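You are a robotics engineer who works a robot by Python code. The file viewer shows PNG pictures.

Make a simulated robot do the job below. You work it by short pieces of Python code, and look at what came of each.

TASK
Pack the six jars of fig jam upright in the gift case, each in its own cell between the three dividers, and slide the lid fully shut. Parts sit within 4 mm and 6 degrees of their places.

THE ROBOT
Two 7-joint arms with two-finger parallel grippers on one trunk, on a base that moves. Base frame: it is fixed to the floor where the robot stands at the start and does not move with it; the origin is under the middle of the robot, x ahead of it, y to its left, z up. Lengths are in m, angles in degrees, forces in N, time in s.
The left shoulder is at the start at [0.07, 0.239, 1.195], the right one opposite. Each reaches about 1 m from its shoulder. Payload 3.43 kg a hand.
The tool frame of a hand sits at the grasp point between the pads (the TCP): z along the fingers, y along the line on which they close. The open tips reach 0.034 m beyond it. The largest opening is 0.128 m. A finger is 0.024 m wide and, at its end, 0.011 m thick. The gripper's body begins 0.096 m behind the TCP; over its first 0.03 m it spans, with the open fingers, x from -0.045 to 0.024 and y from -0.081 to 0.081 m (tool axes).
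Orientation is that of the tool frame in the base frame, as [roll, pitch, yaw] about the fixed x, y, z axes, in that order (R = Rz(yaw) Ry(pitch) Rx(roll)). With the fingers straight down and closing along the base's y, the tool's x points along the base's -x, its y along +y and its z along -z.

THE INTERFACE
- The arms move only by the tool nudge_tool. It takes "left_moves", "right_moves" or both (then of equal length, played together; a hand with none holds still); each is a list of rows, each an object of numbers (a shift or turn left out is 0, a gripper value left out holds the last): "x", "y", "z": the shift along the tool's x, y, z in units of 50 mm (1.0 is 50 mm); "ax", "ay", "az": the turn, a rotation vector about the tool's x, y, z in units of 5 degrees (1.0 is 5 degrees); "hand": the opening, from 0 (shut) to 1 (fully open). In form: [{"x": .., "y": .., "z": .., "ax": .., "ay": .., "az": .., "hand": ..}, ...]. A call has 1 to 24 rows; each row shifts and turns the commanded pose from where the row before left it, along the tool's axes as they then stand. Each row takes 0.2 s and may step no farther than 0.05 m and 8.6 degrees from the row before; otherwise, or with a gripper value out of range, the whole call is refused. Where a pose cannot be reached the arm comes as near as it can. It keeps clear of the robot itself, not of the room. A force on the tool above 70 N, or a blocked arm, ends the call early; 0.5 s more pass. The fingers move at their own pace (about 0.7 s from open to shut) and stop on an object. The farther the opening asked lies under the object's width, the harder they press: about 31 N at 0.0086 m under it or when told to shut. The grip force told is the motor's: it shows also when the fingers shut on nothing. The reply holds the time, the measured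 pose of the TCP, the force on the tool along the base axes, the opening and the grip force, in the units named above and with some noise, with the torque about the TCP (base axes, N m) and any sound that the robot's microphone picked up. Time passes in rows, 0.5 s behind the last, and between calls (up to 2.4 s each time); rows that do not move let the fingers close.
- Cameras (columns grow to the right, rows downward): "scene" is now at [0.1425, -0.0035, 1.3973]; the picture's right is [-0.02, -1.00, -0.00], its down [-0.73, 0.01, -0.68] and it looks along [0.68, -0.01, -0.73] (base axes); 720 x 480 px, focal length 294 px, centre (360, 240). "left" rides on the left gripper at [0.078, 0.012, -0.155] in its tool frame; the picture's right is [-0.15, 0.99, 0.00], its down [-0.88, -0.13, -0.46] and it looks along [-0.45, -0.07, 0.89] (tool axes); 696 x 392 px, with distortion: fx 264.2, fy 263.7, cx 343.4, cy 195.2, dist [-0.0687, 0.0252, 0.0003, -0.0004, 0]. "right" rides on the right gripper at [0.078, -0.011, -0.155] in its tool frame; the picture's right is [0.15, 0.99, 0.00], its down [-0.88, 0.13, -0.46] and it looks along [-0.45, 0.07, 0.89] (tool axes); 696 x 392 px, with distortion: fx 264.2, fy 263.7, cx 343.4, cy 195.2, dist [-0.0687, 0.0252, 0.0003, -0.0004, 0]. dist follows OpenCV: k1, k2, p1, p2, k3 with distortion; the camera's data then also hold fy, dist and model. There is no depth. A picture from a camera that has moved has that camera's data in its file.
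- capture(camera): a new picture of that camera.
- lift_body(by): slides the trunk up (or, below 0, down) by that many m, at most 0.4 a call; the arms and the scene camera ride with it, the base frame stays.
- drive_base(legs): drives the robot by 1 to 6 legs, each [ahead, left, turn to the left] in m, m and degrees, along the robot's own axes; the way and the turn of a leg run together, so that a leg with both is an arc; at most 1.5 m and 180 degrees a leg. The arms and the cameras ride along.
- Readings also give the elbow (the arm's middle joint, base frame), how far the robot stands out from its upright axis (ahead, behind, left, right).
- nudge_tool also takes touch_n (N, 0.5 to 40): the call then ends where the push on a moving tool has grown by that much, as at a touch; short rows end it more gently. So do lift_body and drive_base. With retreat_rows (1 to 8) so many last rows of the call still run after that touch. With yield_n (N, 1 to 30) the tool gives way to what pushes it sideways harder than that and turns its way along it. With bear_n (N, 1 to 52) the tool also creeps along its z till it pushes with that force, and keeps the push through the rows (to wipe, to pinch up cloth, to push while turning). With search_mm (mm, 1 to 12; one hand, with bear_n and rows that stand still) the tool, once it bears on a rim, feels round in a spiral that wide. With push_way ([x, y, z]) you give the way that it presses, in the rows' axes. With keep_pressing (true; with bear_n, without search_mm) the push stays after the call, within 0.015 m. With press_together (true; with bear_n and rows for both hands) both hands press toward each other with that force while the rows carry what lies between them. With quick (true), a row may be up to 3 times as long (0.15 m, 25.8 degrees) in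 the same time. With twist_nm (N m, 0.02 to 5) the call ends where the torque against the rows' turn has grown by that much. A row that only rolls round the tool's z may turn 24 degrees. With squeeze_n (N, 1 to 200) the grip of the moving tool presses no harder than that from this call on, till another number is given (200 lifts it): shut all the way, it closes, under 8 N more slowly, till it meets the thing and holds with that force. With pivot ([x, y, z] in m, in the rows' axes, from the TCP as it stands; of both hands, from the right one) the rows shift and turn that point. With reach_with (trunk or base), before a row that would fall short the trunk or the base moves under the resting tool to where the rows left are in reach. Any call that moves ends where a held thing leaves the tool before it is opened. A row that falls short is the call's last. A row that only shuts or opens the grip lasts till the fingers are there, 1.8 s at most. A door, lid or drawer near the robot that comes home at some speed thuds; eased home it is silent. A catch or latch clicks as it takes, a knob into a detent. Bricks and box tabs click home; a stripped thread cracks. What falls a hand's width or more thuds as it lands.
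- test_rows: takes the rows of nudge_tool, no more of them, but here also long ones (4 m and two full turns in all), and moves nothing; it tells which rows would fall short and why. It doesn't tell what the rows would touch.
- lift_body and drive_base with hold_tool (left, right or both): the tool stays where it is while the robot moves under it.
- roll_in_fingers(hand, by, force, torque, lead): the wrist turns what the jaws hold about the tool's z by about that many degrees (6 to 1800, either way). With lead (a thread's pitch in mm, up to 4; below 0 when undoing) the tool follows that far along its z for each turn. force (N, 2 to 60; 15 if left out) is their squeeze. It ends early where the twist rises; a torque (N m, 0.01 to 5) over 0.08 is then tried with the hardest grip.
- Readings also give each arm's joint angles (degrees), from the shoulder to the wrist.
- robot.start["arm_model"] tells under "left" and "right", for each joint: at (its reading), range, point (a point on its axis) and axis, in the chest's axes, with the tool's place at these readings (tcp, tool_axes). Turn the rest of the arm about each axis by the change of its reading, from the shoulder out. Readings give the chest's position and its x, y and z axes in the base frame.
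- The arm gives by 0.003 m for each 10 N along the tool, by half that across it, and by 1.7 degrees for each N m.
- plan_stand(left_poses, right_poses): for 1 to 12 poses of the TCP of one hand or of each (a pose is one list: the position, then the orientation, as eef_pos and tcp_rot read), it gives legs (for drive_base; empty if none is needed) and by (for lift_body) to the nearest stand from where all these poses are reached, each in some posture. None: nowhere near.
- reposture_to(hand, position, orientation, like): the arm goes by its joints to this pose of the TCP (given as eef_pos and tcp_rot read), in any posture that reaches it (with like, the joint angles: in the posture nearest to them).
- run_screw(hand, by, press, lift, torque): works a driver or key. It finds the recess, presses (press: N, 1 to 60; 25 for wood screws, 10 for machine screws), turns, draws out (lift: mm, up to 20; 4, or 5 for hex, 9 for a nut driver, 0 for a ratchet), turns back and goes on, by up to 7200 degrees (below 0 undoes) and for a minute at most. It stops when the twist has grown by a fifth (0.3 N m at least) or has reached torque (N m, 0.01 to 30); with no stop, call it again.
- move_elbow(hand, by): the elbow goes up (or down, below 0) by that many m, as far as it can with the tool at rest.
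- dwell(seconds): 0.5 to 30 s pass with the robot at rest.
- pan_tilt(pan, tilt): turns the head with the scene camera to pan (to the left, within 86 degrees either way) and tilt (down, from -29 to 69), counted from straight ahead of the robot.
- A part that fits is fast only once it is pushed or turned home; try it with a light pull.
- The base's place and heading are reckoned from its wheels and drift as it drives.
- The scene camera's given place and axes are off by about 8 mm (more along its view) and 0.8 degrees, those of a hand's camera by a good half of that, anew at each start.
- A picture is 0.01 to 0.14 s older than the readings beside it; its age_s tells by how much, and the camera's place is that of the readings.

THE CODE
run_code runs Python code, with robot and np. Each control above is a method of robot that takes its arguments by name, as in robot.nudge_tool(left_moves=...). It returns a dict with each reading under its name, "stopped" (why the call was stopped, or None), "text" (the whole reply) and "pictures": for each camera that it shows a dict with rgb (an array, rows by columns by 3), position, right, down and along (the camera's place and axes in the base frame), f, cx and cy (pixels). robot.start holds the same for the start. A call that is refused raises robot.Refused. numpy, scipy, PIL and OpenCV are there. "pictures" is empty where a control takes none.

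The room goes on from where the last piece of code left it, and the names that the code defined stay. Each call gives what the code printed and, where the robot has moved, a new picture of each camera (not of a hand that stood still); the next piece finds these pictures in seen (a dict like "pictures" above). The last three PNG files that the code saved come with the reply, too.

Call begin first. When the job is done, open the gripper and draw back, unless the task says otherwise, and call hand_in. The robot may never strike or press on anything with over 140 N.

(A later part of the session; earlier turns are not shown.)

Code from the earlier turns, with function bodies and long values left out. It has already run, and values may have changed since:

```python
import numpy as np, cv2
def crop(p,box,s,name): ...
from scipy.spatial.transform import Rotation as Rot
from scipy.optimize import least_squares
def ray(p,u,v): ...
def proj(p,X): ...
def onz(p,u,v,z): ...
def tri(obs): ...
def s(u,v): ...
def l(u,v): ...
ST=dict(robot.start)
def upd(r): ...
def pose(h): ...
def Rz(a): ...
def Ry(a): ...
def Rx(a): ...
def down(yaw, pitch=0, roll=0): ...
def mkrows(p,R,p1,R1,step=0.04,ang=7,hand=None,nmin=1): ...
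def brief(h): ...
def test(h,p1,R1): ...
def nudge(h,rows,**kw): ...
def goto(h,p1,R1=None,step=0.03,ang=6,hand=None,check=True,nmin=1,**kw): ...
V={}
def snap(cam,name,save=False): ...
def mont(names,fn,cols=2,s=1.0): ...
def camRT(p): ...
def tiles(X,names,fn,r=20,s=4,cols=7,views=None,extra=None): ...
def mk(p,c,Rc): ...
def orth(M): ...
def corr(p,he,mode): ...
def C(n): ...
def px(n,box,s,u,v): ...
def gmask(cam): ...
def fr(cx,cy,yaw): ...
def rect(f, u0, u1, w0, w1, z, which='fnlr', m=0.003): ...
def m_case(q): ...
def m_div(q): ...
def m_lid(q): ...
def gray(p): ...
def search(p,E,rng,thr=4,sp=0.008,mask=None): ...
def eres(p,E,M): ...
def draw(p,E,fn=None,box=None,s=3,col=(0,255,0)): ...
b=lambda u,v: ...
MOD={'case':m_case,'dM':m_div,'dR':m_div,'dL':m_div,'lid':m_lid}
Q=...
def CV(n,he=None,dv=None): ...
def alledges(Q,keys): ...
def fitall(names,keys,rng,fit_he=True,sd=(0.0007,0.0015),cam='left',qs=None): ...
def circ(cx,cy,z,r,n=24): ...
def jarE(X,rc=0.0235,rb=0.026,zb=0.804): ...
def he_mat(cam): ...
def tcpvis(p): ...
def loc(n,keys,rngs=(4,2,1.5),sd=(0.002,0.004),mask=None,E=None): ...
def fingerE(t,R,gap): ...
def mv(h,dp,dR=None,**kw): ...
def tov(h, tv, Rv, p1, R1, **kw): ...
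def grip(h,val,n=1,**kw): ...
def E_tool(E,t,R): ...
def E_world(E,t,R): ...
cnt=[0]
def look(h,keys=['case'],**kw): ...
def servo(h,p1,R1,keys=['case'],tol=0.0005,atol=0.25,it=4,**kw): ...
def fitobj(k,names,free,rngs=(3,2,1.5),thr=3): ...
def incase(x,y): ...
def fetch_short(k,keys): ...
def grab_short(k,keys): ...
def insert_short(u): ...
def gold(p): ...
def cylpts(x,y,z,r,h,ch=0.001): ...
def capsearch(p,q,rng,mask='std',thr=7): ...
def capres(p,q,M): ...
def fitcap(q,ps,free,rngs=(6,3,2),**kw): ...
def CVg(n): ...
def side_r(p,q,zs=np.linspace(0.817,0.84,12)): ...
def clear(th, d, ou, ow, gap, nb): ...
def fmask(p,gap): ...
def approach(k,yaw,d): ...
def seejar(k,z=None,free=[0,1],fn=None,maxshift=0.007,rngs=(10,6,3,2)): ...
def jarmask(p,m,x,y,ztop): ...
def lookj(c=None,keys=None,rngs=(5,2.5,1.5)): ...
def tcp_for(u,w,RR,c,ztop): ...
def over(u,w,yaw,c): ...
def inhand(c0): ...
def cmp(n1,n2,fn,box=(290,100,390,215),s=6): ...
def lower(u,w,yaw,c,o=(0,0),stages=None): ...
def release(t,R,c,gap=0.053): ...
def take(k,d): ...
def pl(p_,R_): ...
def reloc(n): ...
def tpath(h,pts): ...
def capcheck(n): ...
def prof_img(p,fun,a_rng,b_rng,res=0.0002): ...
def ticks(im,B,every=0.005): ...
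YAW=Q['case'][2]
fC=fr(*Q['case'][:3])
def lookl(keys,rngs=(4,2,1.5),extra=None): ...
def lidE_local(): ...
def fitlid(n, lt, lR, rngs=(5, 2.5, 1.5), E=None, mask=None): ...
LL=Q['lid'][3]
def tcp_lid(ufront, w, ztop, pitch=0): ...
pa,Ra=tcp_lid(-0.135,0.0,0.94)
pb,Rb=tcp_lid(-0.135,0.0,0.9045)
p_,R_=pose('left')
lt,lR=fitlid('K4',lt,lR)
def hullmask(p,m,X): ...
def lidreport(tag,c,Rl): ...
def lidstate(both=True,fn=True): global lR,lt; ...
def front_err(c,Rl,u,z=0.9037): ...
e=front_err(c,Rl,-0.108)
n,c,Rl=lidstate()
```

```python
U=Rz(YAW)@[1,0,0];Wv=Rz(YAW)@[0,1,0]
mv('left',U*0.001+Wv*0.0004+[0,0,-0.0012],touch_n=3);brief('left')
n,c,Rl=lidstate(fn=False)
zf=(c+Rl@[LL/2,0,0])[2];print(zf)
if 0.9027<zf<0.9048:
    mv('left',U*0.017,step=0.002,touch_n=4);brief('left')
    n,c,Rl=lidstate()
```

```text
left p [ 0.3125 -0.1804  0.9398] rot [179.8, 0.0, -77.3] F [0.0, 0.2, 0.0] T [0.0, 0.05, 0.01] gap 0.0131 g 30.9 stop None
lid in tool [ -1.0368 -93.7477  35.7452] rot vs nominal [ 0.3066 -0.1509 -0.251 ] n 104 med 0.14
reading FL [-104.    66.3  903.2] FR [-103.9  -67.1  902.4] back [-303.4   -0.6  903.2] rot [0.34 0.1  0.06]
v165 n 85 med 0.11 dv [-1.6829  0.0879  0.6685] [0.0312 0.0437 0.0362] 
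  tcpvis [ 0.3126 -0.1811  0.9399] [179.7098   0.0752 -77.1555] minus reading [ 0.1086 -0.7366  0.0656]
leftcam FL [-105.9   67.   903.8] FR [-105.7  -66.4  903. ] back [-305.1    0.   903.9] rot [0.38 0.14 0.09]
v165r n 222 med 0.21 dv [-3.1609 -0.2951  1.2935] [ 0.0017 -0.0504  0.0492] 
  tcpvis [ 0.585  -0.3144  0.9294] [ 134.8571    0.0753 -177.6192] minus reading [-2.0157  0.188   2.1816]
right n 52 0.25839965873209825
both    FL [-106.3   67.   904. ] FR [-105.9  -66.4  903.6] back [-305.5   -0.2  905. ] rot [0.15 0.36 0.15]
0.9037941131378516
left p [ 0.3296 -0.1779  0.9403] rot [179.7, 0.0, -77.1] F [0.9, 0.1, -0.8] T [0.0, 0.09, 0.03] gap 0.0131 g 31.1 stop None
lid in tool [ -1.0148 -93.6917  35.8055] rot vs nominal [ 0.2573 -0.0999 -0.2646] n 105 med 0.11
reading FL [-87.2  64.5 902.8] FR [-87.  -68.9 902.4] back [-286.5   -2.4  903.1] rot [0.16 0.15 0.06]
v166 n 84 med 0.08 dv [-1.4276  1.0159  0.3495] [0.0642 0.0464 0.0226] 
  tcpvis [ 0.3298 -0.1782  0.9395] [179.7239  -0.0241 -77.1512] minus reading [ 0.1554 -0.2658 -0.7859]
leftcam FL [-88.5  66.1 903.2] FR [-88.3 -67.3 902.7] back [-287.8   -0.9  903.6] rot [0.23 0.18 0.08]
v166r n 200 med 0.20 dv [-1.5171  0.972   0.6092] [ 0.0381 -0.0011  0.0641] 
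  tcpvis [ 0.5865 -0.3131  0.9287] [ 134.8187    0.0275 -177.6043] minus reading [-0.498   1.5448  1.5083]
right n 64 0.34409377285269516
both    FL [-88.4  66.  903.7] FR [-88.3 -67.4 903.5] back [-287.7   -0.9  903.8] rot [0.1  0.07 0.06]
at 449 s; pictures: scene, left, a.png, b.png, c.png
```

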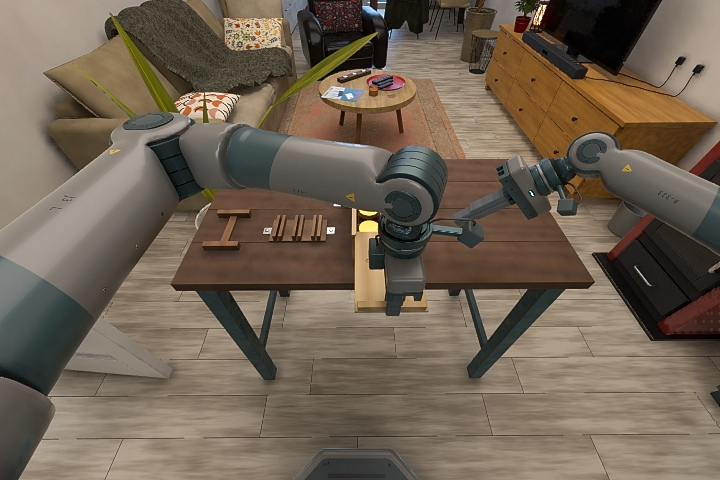

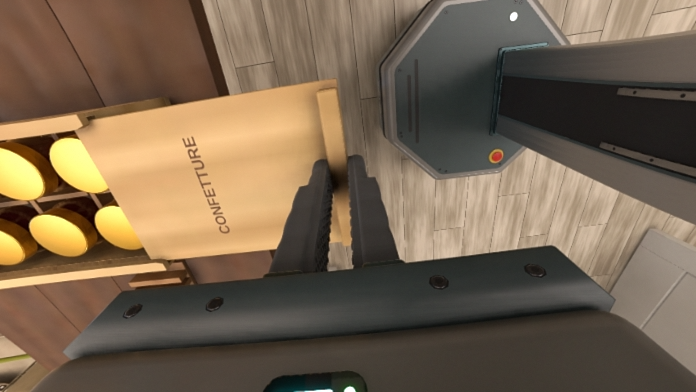

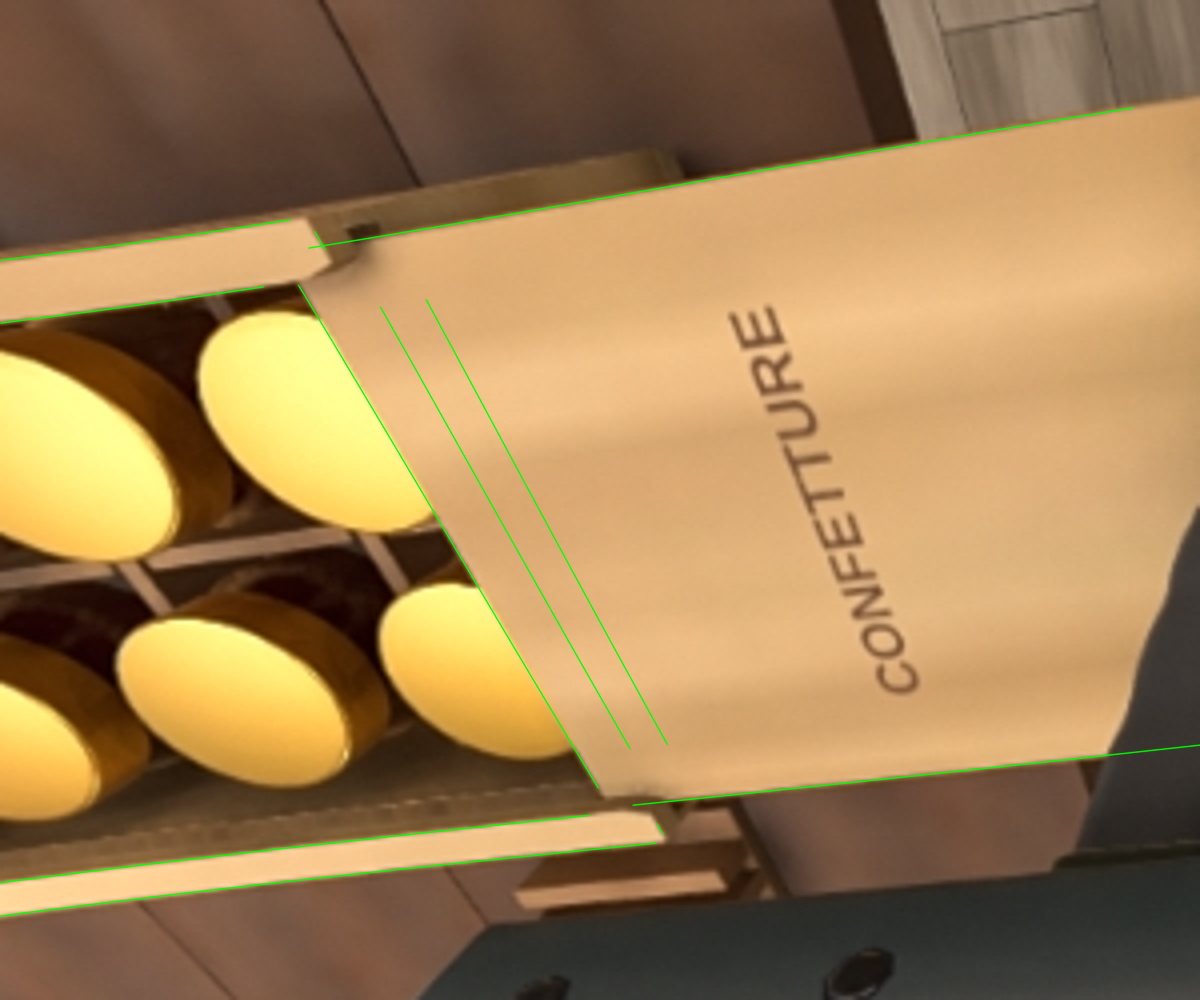

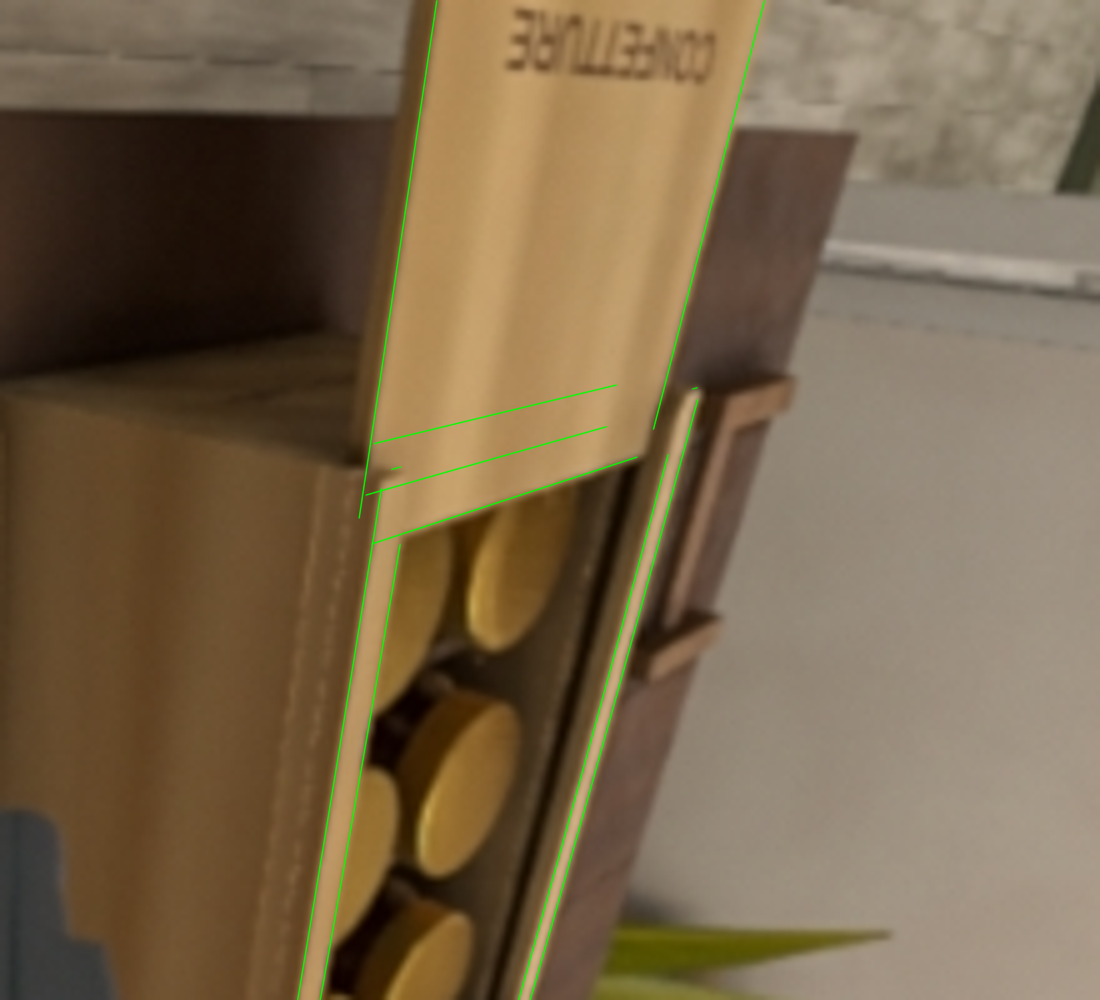

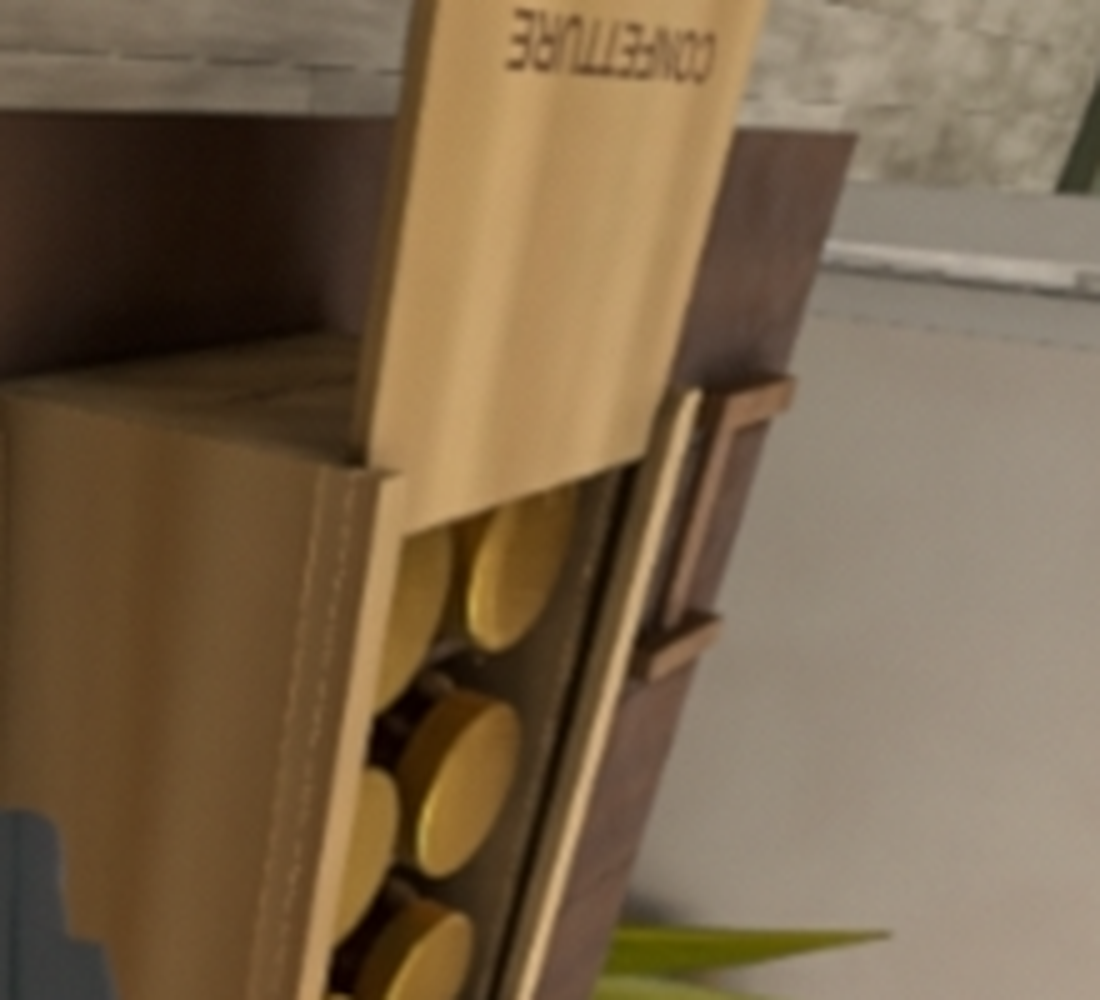

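```python
lt0,lR0_=lt.copy(),lR.copy()
def lidnow():
    cnt[0]+=1;n='v%d'%cnt[0];snap('left',n);p=CV(n);t,R=tcpvis(p);c=t+R@lt0;Rl=R@lR0_
    m=hullmask(p,fmask(p,ST['left_finger_gap']),[c+Rl@[u,w,z] for u in(-LL/2,LL/2+.002) for w in(-.058,.058) for z in(0,-.005)])
    t,R=loc(n,['case'],mask=m,rngs=(4,2,1.5),sd=(0.0015,0.002));c=t+R@lt0;Rl=R@lR0_
    lidreport('leftcam',c,Rl);return n,c,Rl
for i in range(5):
    n,c,Rl=lidnow()
    b=c+Rl@[-LL/2,0,0];w=incase(*b[:2])[1];dz=0.9035-b[2]
    mv('left',U*0.032-Wv*np.clip(w,-.001,.001)*0.7+[0,0,np.clip(dz,-.001,.001)*0.5],step=0.004,touch_n=6);brief('left')
    if ST['stopped']:break
n,c,Rl=lidnow()
```

```text
v167 n 84 med 0.07 dv [-1.5929  1.0912  0.401 ] [0.0487 0.0366 0.0065] 
  tcpvis [ 0.3296 -0.1781  0.9395] [179.7299  -0.0415 -77.1672] minus reading [ 0.0376 -0.2312 -0.7557]
leftcam FL [-88.6  66.1 903.3] FR [-88.5 -67.3 902.7] back [-287.9   -0.8  903.6] rot [0.21 0.17 0.07]
left p [ 0.3611 -0.1713  0.9395] rot [179.8, 0.0, -77.1] F [0.2, -1.0, -0.9] T [0.02, 0.1, 0.0] gap 0.0131 g 30.7 stop None
v168 n 109 med 0.08 dv [-1.3738  0.0048  1.0043] [ 0.027   0.0303 -0.0491] 
  tcpvis [ 0.3601 -0.1714  0.9393] [179.7766  -0.0791 -77.2042] minus reading [-1.0486 -0.0866 -0.1932]
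leftcam FL [-57.4  66.  903.1] FR [-57.3 -67.4 902.7] back [-256.7   -0.8  903.4] rot [0.18 0.12 0.03]
left p [ 0.3938 -0.1645  0.9403] rot [179.8, 0.0, -77.1] F [0.2, 1.2, -1.3] T [-0.01, 0.07, -0.02] gap 0.0131 g 31.0 stop None
v169 n 136 med 0.09 dv [-0.4805  1.4295  0.3431] [ 0.0266 -0.0292 -0.0259] 
  tcpvis [ 0.3927 -0.1641  0.9391] [179.7136  -0.0257 -77.2483] minus reading [-1.0959  0.4482 -1.1923]
leftcam FL [-23.9  66.  902.8] FR [-23.9 -67.4 902.2] back [-223.3   -0.7  903.2] rot [ 0.23  0.19 -0.01]
left p [ 0.4262 -0.1571  0.9387] rot [179.7, 0.0, -77.1] F [-0.4, -0.5, -0.7] T [-0.03, 0.06, 0.0] gap 0.0132 g 30.7 stop None
v170 n 163 med 0.11 dv [-1.6259  0.282   0.0767] [ 0.0021  0.0456 -0.0367] 
  tcpvis [ 0.4242 -0.1569  0.9393] [179.7141  -0.1092 -77.2699] minus reading [-1.9594  0.1812  0.6276]
leftcam FL [  8.5  66.  902.9] FR [  8.4 -67.4 902.6] back [-191.    -0.6  903.4] rot [ 0.15  0.19 -0.03]
left p [ 0.4567 -0.1482  0.9386] rot [179.7, -0.3, -77.4] F [0.0, 0.4, -0.2] T [-0.02, 0.05, 0.12] gap 0.0131 g 31.4 stop None
v171 n 180 med 0.11 dv [-1.8266  0.1353 -0.5022] [-0.0117  0.0285 -0.1136] 
  tcpvis [ 0.4556 -0.1493  0.9383] [179.6061  -0.3691 -77.5247] minus reading [-1.0539 -1.0961 -0.3164]
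leftcam FL [ 41.   65.6 901.2] FR [ 40.3 -67.8 901.5] back [-158.7   -0.1  902.3] rot [-0.11  0.29 -0.29]
left p [ 0.4872 -0.1418  0.9391] rot [179.7, -0.3, -77.4] F [-1.9, -0.8, -3.1] T [0.12, 0.02, -0.02] gap 0.0131 g 31.2 stop None
v172 n 183 med 0.14 dv [-1.514  -0.3518  1.0045] [-0.0022  0.0085 -0.089 ] 
  tcpvis [ 0.4873 -0.1423  0.9386] [179.5939  -0.3762 -77.5134] minus reading [ 0.1157 -0.5099 -0.5208]
leftcam FL [ 73.4  65.6 901.4] FR [ 72.8 -67.8 901.7] back [-126.3   -0.1  902.6] rot [-0.12  0.31 -0.28]
at 461 s; pictures: scene, left
```

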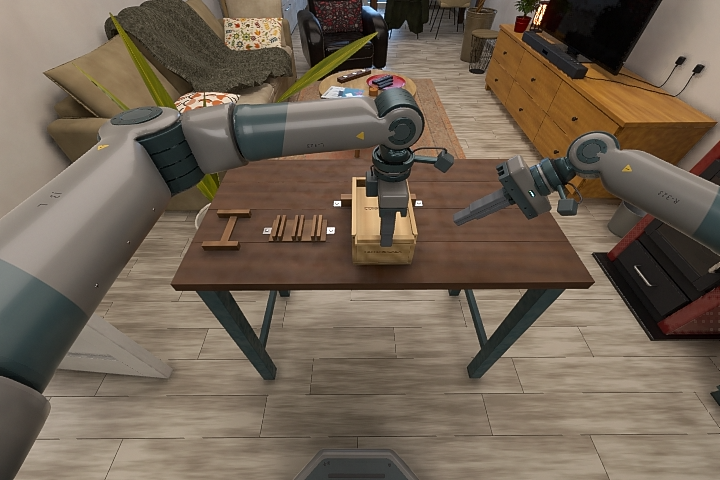

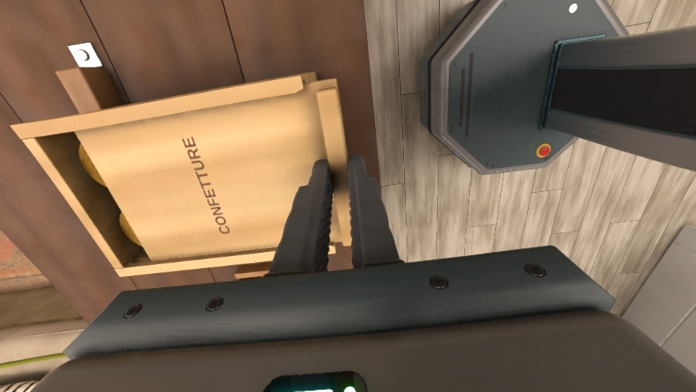

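```python
grip('left',0.2);brief('left')
mv('left',[0,0,0.002])
mv('left',U*0.02,step=0.003,touch_n=7);brief('left')
if not ST['stopped']:
    mv('left',U*0.016,step=0.001,touch_n=7);brief('left')
print(ST['text'][:900])
n,c,Rl=lidnow()
crop(V[n],(20,30,400,300),3.5,'a.png')
```

```text
left p [ 0.4877 -0.1417  0.9395] rot [179.7, -0.3, -77.4] F [1.0, 0.3, -0.6] T [0.01, 0.0, 0.01] gap 0.0252 g 0.0 stop None
left p [ 0.5082 -0.1381  0.9412] rot [179.6, -0.3, -77.4] F [-1.4, -0.3, 1.4] T [-0.02, 0.04, 0.02] gap 0.0253 g 0.4 stop None
STOPPED: stopped in row 13 (left hand): the force on the tool changed by as much as was asked; the commanded pose now lies on the row's line, as far along as the tool got
left p [ 0.5158 -0.1361  0.9415] rot [179.2, -0.3, -77.4] F [-2.9, 0.5, -0.3] T [0.0, 0.09, 0.02] gap 0.0255 g 1.2 stop stopped in row 13 (left hand): the force on the tool changed by as much as was asked; the commanded pose now lies on the row's line, as far along as the tool got
time_s: 467.1
left_eef_pos: [0.5158, -0.1361, 0.9415]
left_tcp_rot: [179.2, -0.3, -77.4]
left_contact_force: [-2.9, 0.5, -0.3]
left_ft_torque: [0.0, 0.09, 0.02]
left_finger_gap: 0.0255
left_gripper_force: 1.2
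left_joint angles: [86.3, 7.1, -86.6, 85.9, -93.3, 92.5, -11.0]
left_elbow: [0.3493, 0.1603, 1.1658]
right_eef_pos: [0.5872, -0.3143, 0.9269]
right_tcp_rot: [134.8, 0.0, -177.6]
right_contact_force: [0.3, 0.3, -0.3]
right_ft_torque: [-0.01, -0.03, 0.02]
right_finger_gap: 0.0002
right_gripper_force: 23.3
right_joint angles: [63.3, 57.6, -65.6, 96.2, -69.5, 62.0, -142.9]
right_elbow: [0.3384, -0.7066, 1.0929]
left joints allow a turn about the tool's z of: [160.0, -190.0]
trunk travel left (down, up): [-0.673, 0.267]
robot x, y, heading: [-0.0838, -0.1985, 12.4]
stands out: [0.666, 0.299, 0.322, 0.669]
chest position: [-0.0776, -0.1989, 1.1922]
chest axes: [[0.9773, 0.212, -0.0043], [
v173 n 166 med 0.15 dv [-2.9587 -0.8143  0.4102] [-0.0756  0.0212 -0.1238] 
  tcpvis [ 0.5154 -0.1373  0.9416] [179.1833  -0.2711 -77.5041] minus reading [-0.3984 -1.2354  0.0582]
leftcam FL [101.6  64.5 903.2] FR [101.  -68.9 903.2] back [-98.1  -1.3 905.7] rot [-0.02  0.72 -0.27]
at 467 s; pictures: scene, left, a.png
```

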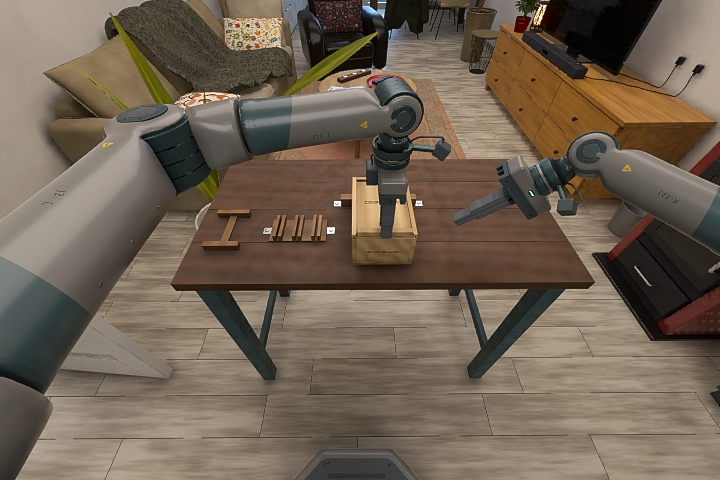

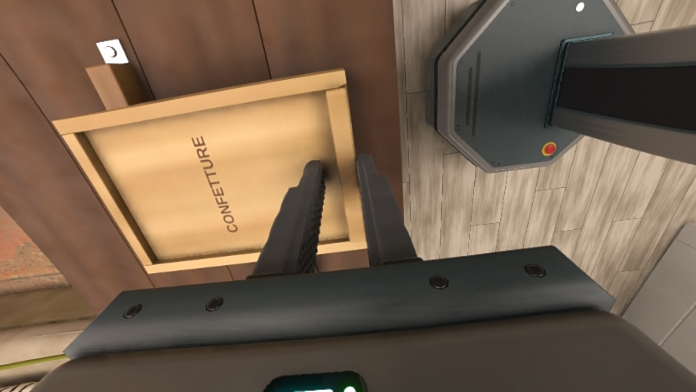

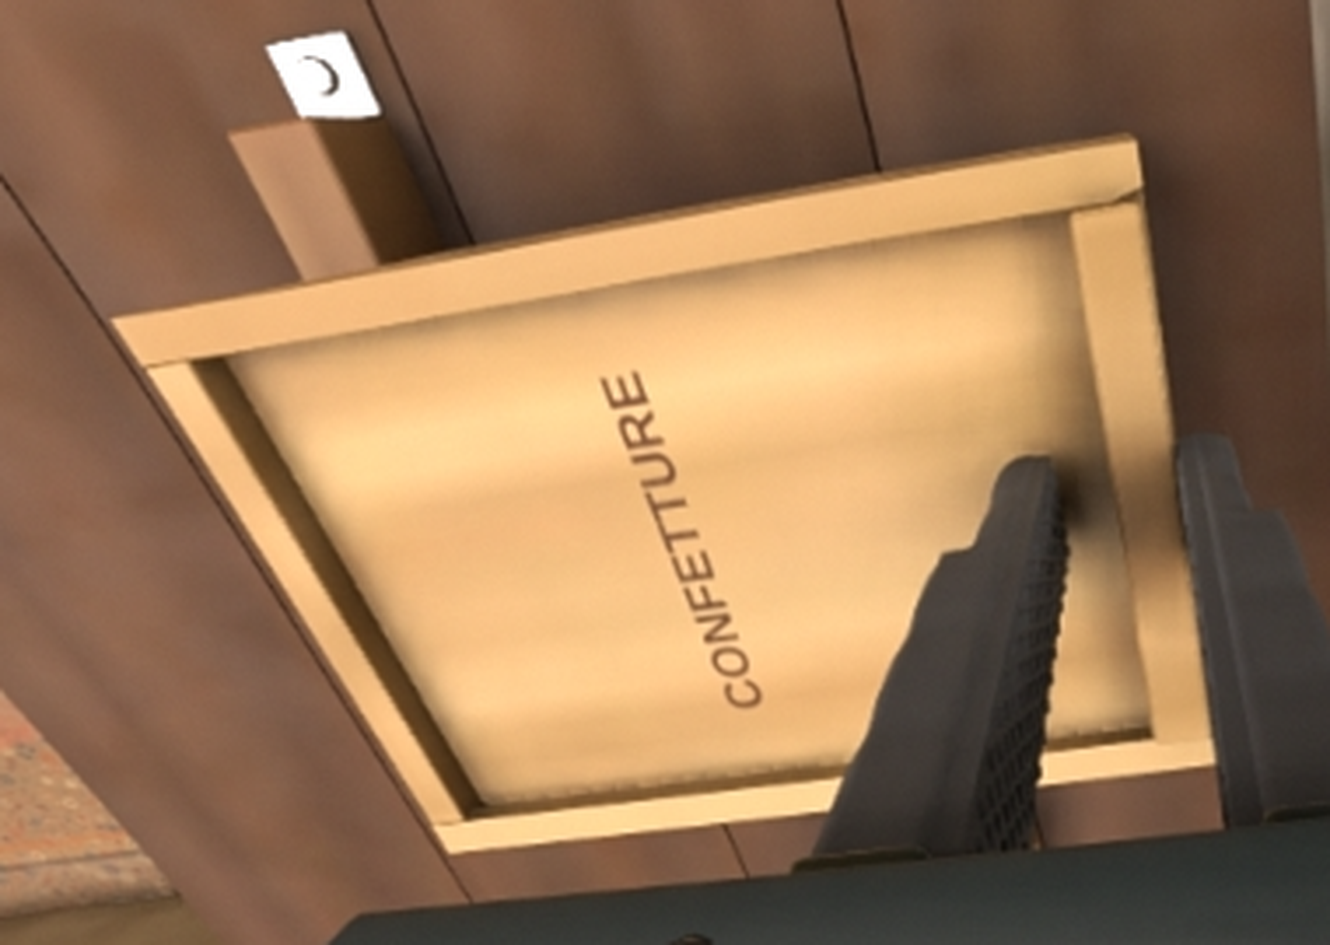

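```python
mv('left',-U*0.005,step=0.002);mv('left',[0,0,0.06],step=0.01,touch_n=5);brief('left')
goto('right',fC(-0.08,-0.36,1.03),down(YAW-20),hand=1.0);brief('right')
Q['lid'][:3]=[*fC(-0.0047,0,0)[:2],Q['case'][2]];Q['lid'][5]=0.9027;Q['lid'][8]=0.9163
def m_case_top(q):
    E=m_case(q);return E[:6]+E[8:]
MOD['top']=m_case_top;Q['top']=Q['case'].copy()
MOD['bar']=lambda q:m_lid(q)[3:]
Q['bar']=Q['lid'].copy()
names=[]
for pp,RR in[(fC(-0.06,0.04,1.0),down(YAW+90)),(fC(0.06,0.04,1.0),down(YAW+90)),(fC(-0.05,0.0,1.0),down(YAW))]:
    goto('left',pp,RR,hand=1.0);n,t,R=look('left',['top']);names.append(n)
fitobj('bar',names,[0,1,2,8],rngs=(2,1.5),thr=2)
uw=incase(*Q['bar'][:2]);print('lid centre in case mm',uw*1000,'front',(uw[0]+LL/2)*1000,'back',(uw[0]-LL/2)*1000,'yaw',Q['bar'][2]-Q['case'][2])
crop(V[names[1]],(200,0,560,240),3.6,'a.png');draw(CV(names[0]),alledges(Q,['top','bar']),'b.png',(100,0,460,240),3.6);crop(V[names[2]],(190,30,500,270),4,'c.png')
```

```text
left p [ 0.5128 -0.1355  1.001 ] rot [179.5, -0.3, -77.4] F [1.3, 0.0, -0.2] T [0.01, 0.0, -0.04] gap 0.0251 g 0.1 stop None
right p [ 0.6027 -0.4819  1.0307] rot [-179.9, -0.1, 172.5] F [-0.6, 0.3, 0.0] T [0.01, 0.02, 0.02] gap 0.1276 g 0.0 stop None
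v174 n 181 med 0.15 dv [-0.7006 -0.6515  0.7511] [-0.0583  0.023   0.0093] 
  tcpvis [ 0.5364 -0.0917  1.0012] [-179.9533    0.2176  -77.5416] minus reading [-0.3733 -1.353   0.1087]
v175 n 159 med 0.15 dv [-1.6688 -0.8662  0.2176] [-0.0738  0.008  -0.1479] 
  tcpvis [ 0.6526 -0.0654  1.    ] [-179.9307   -0.2748  -77.6047] minus reading [-0.6124 -1.7648  0.319 ]
v176 n 149 med 0.13 dv [-0.441   0.2617  0.1015] [ 0.0216  0.0174 -0.0544] 
  tcpvis [ 0.5546 -0.1254  0.9995] [ 179.8671   -0.0538 -167.8837] minus reading [ 0.0613 -0.0073 -1.6433]
bar [ 0.6    -0.1156 12.5003  0.1994  0.1335  0.9027  0.0131  0.123   0.9165] n 177 med 0.24
lid centre in case mm [-4.2165  0.2873] front 95.47500757529876 back -103.90810662257317 yaw 0.001448112855982231
at 480 s; pictures: scene, right, left, a.png, b.png, c.png
```

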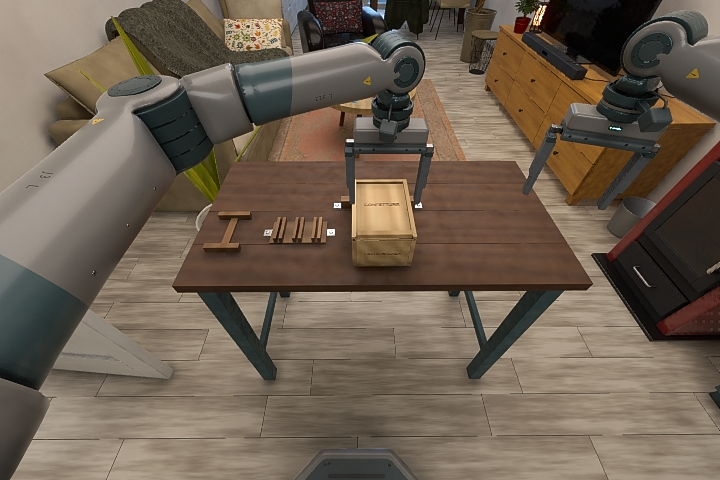

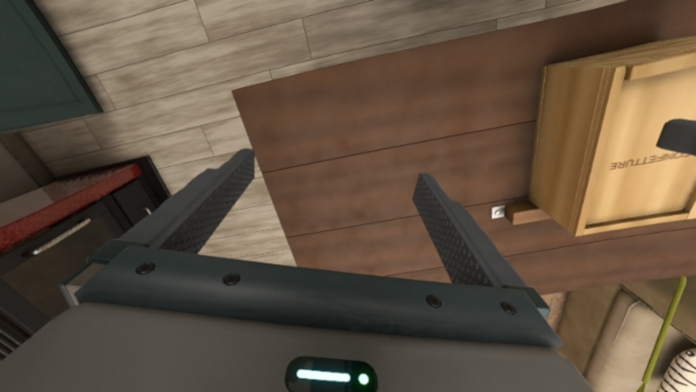

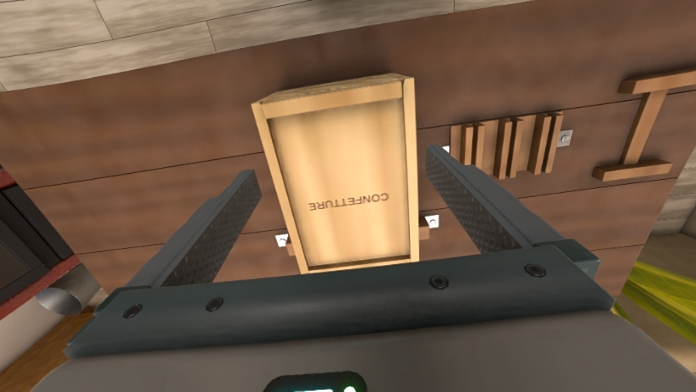

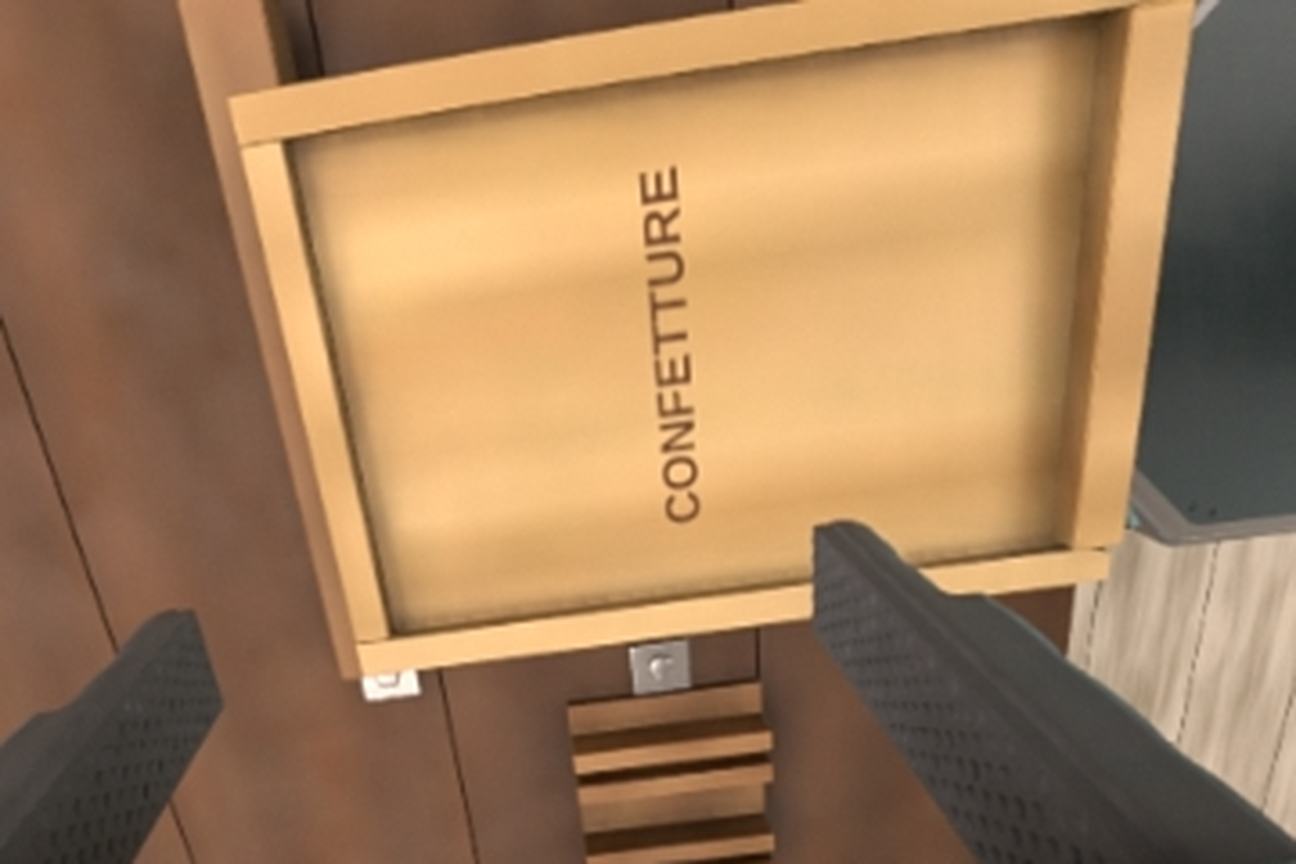

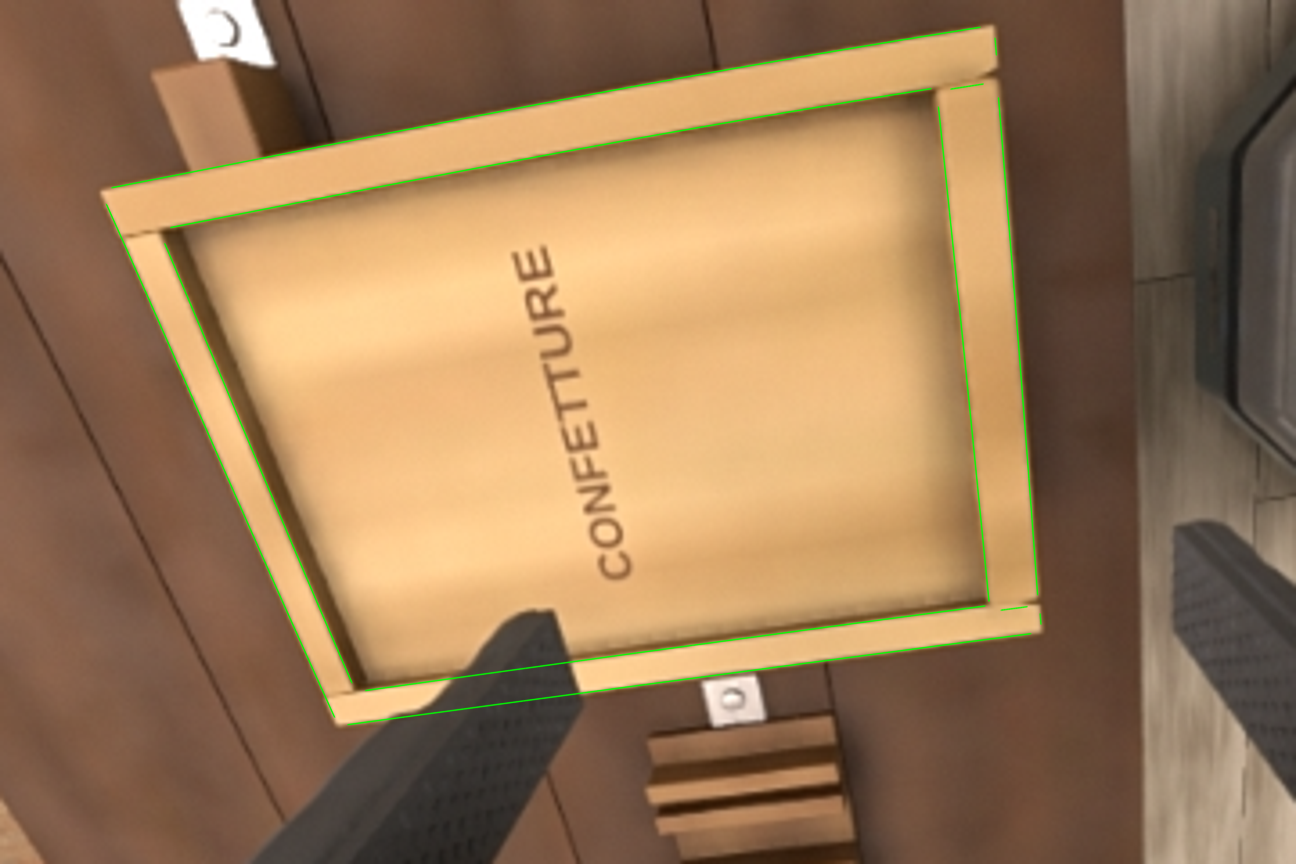

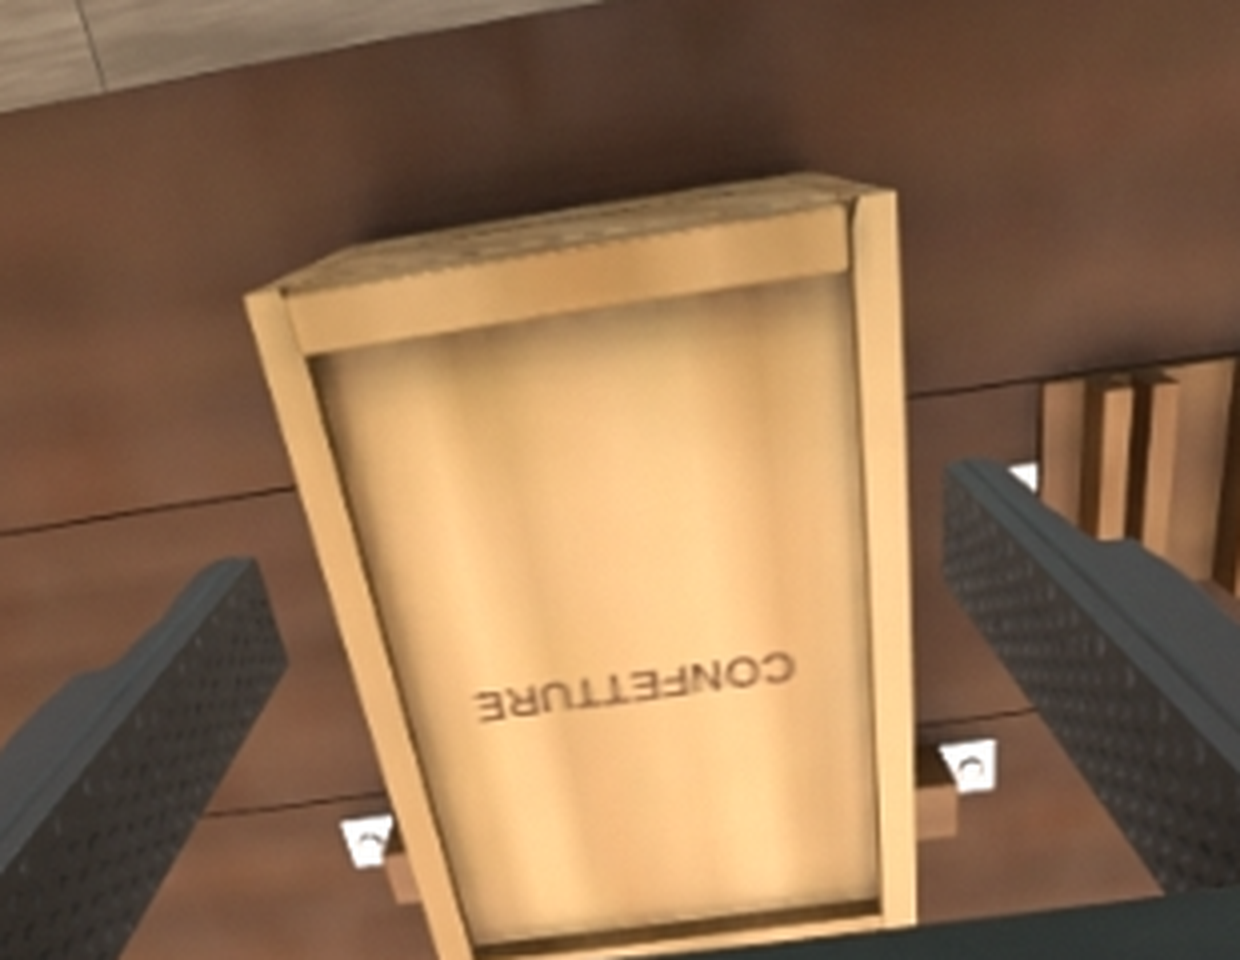

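```python
goto('left',[0.42,0.12,1.06],down(YAW));brief('left');brief('right')
upd(robot.dwell(seconds=2))
crop(snap('scene','SF'),(160,140,600,310),3,'a.png')
```

```text
left p [0.4197 0.1209 1.06  ] rot [-179.6, 0.2, -167.4] F [-0.8, 0.1, 0.1] T [-0.01, 0.05, -0.03] gap 0.1279 g 0.1 stop None
right p [ 0.6026 -0.4817  1.0308] rot [-179.7, 0.1, 172.4] F [-0.4, 0.0, -0.1] T [0.03, -0.03, 0.0] gap 0.1276 g 0.2 stop None
at 485 s; pictures: scene, left, a.png
```

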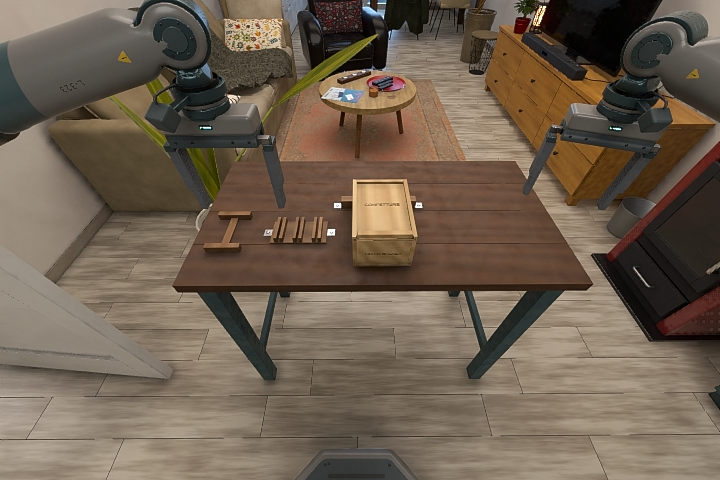

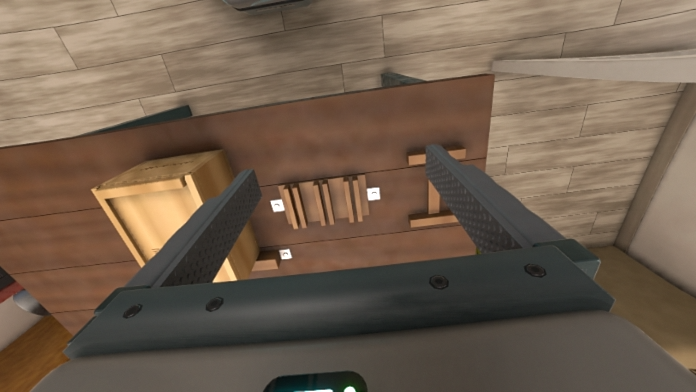

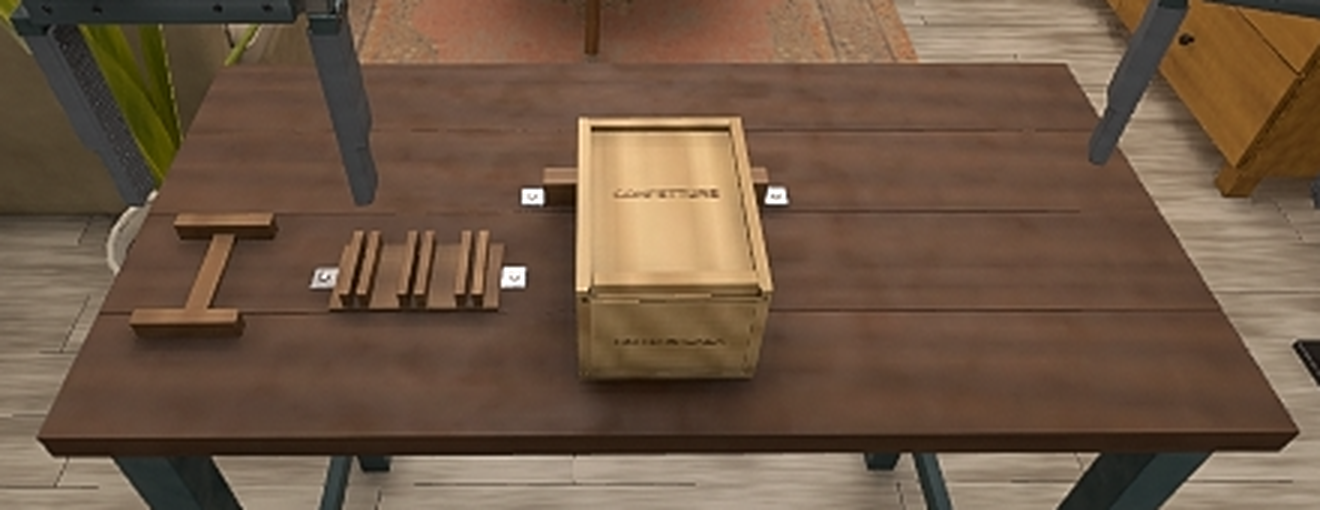

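Request:
hand_in()

```text
Handed in.
```

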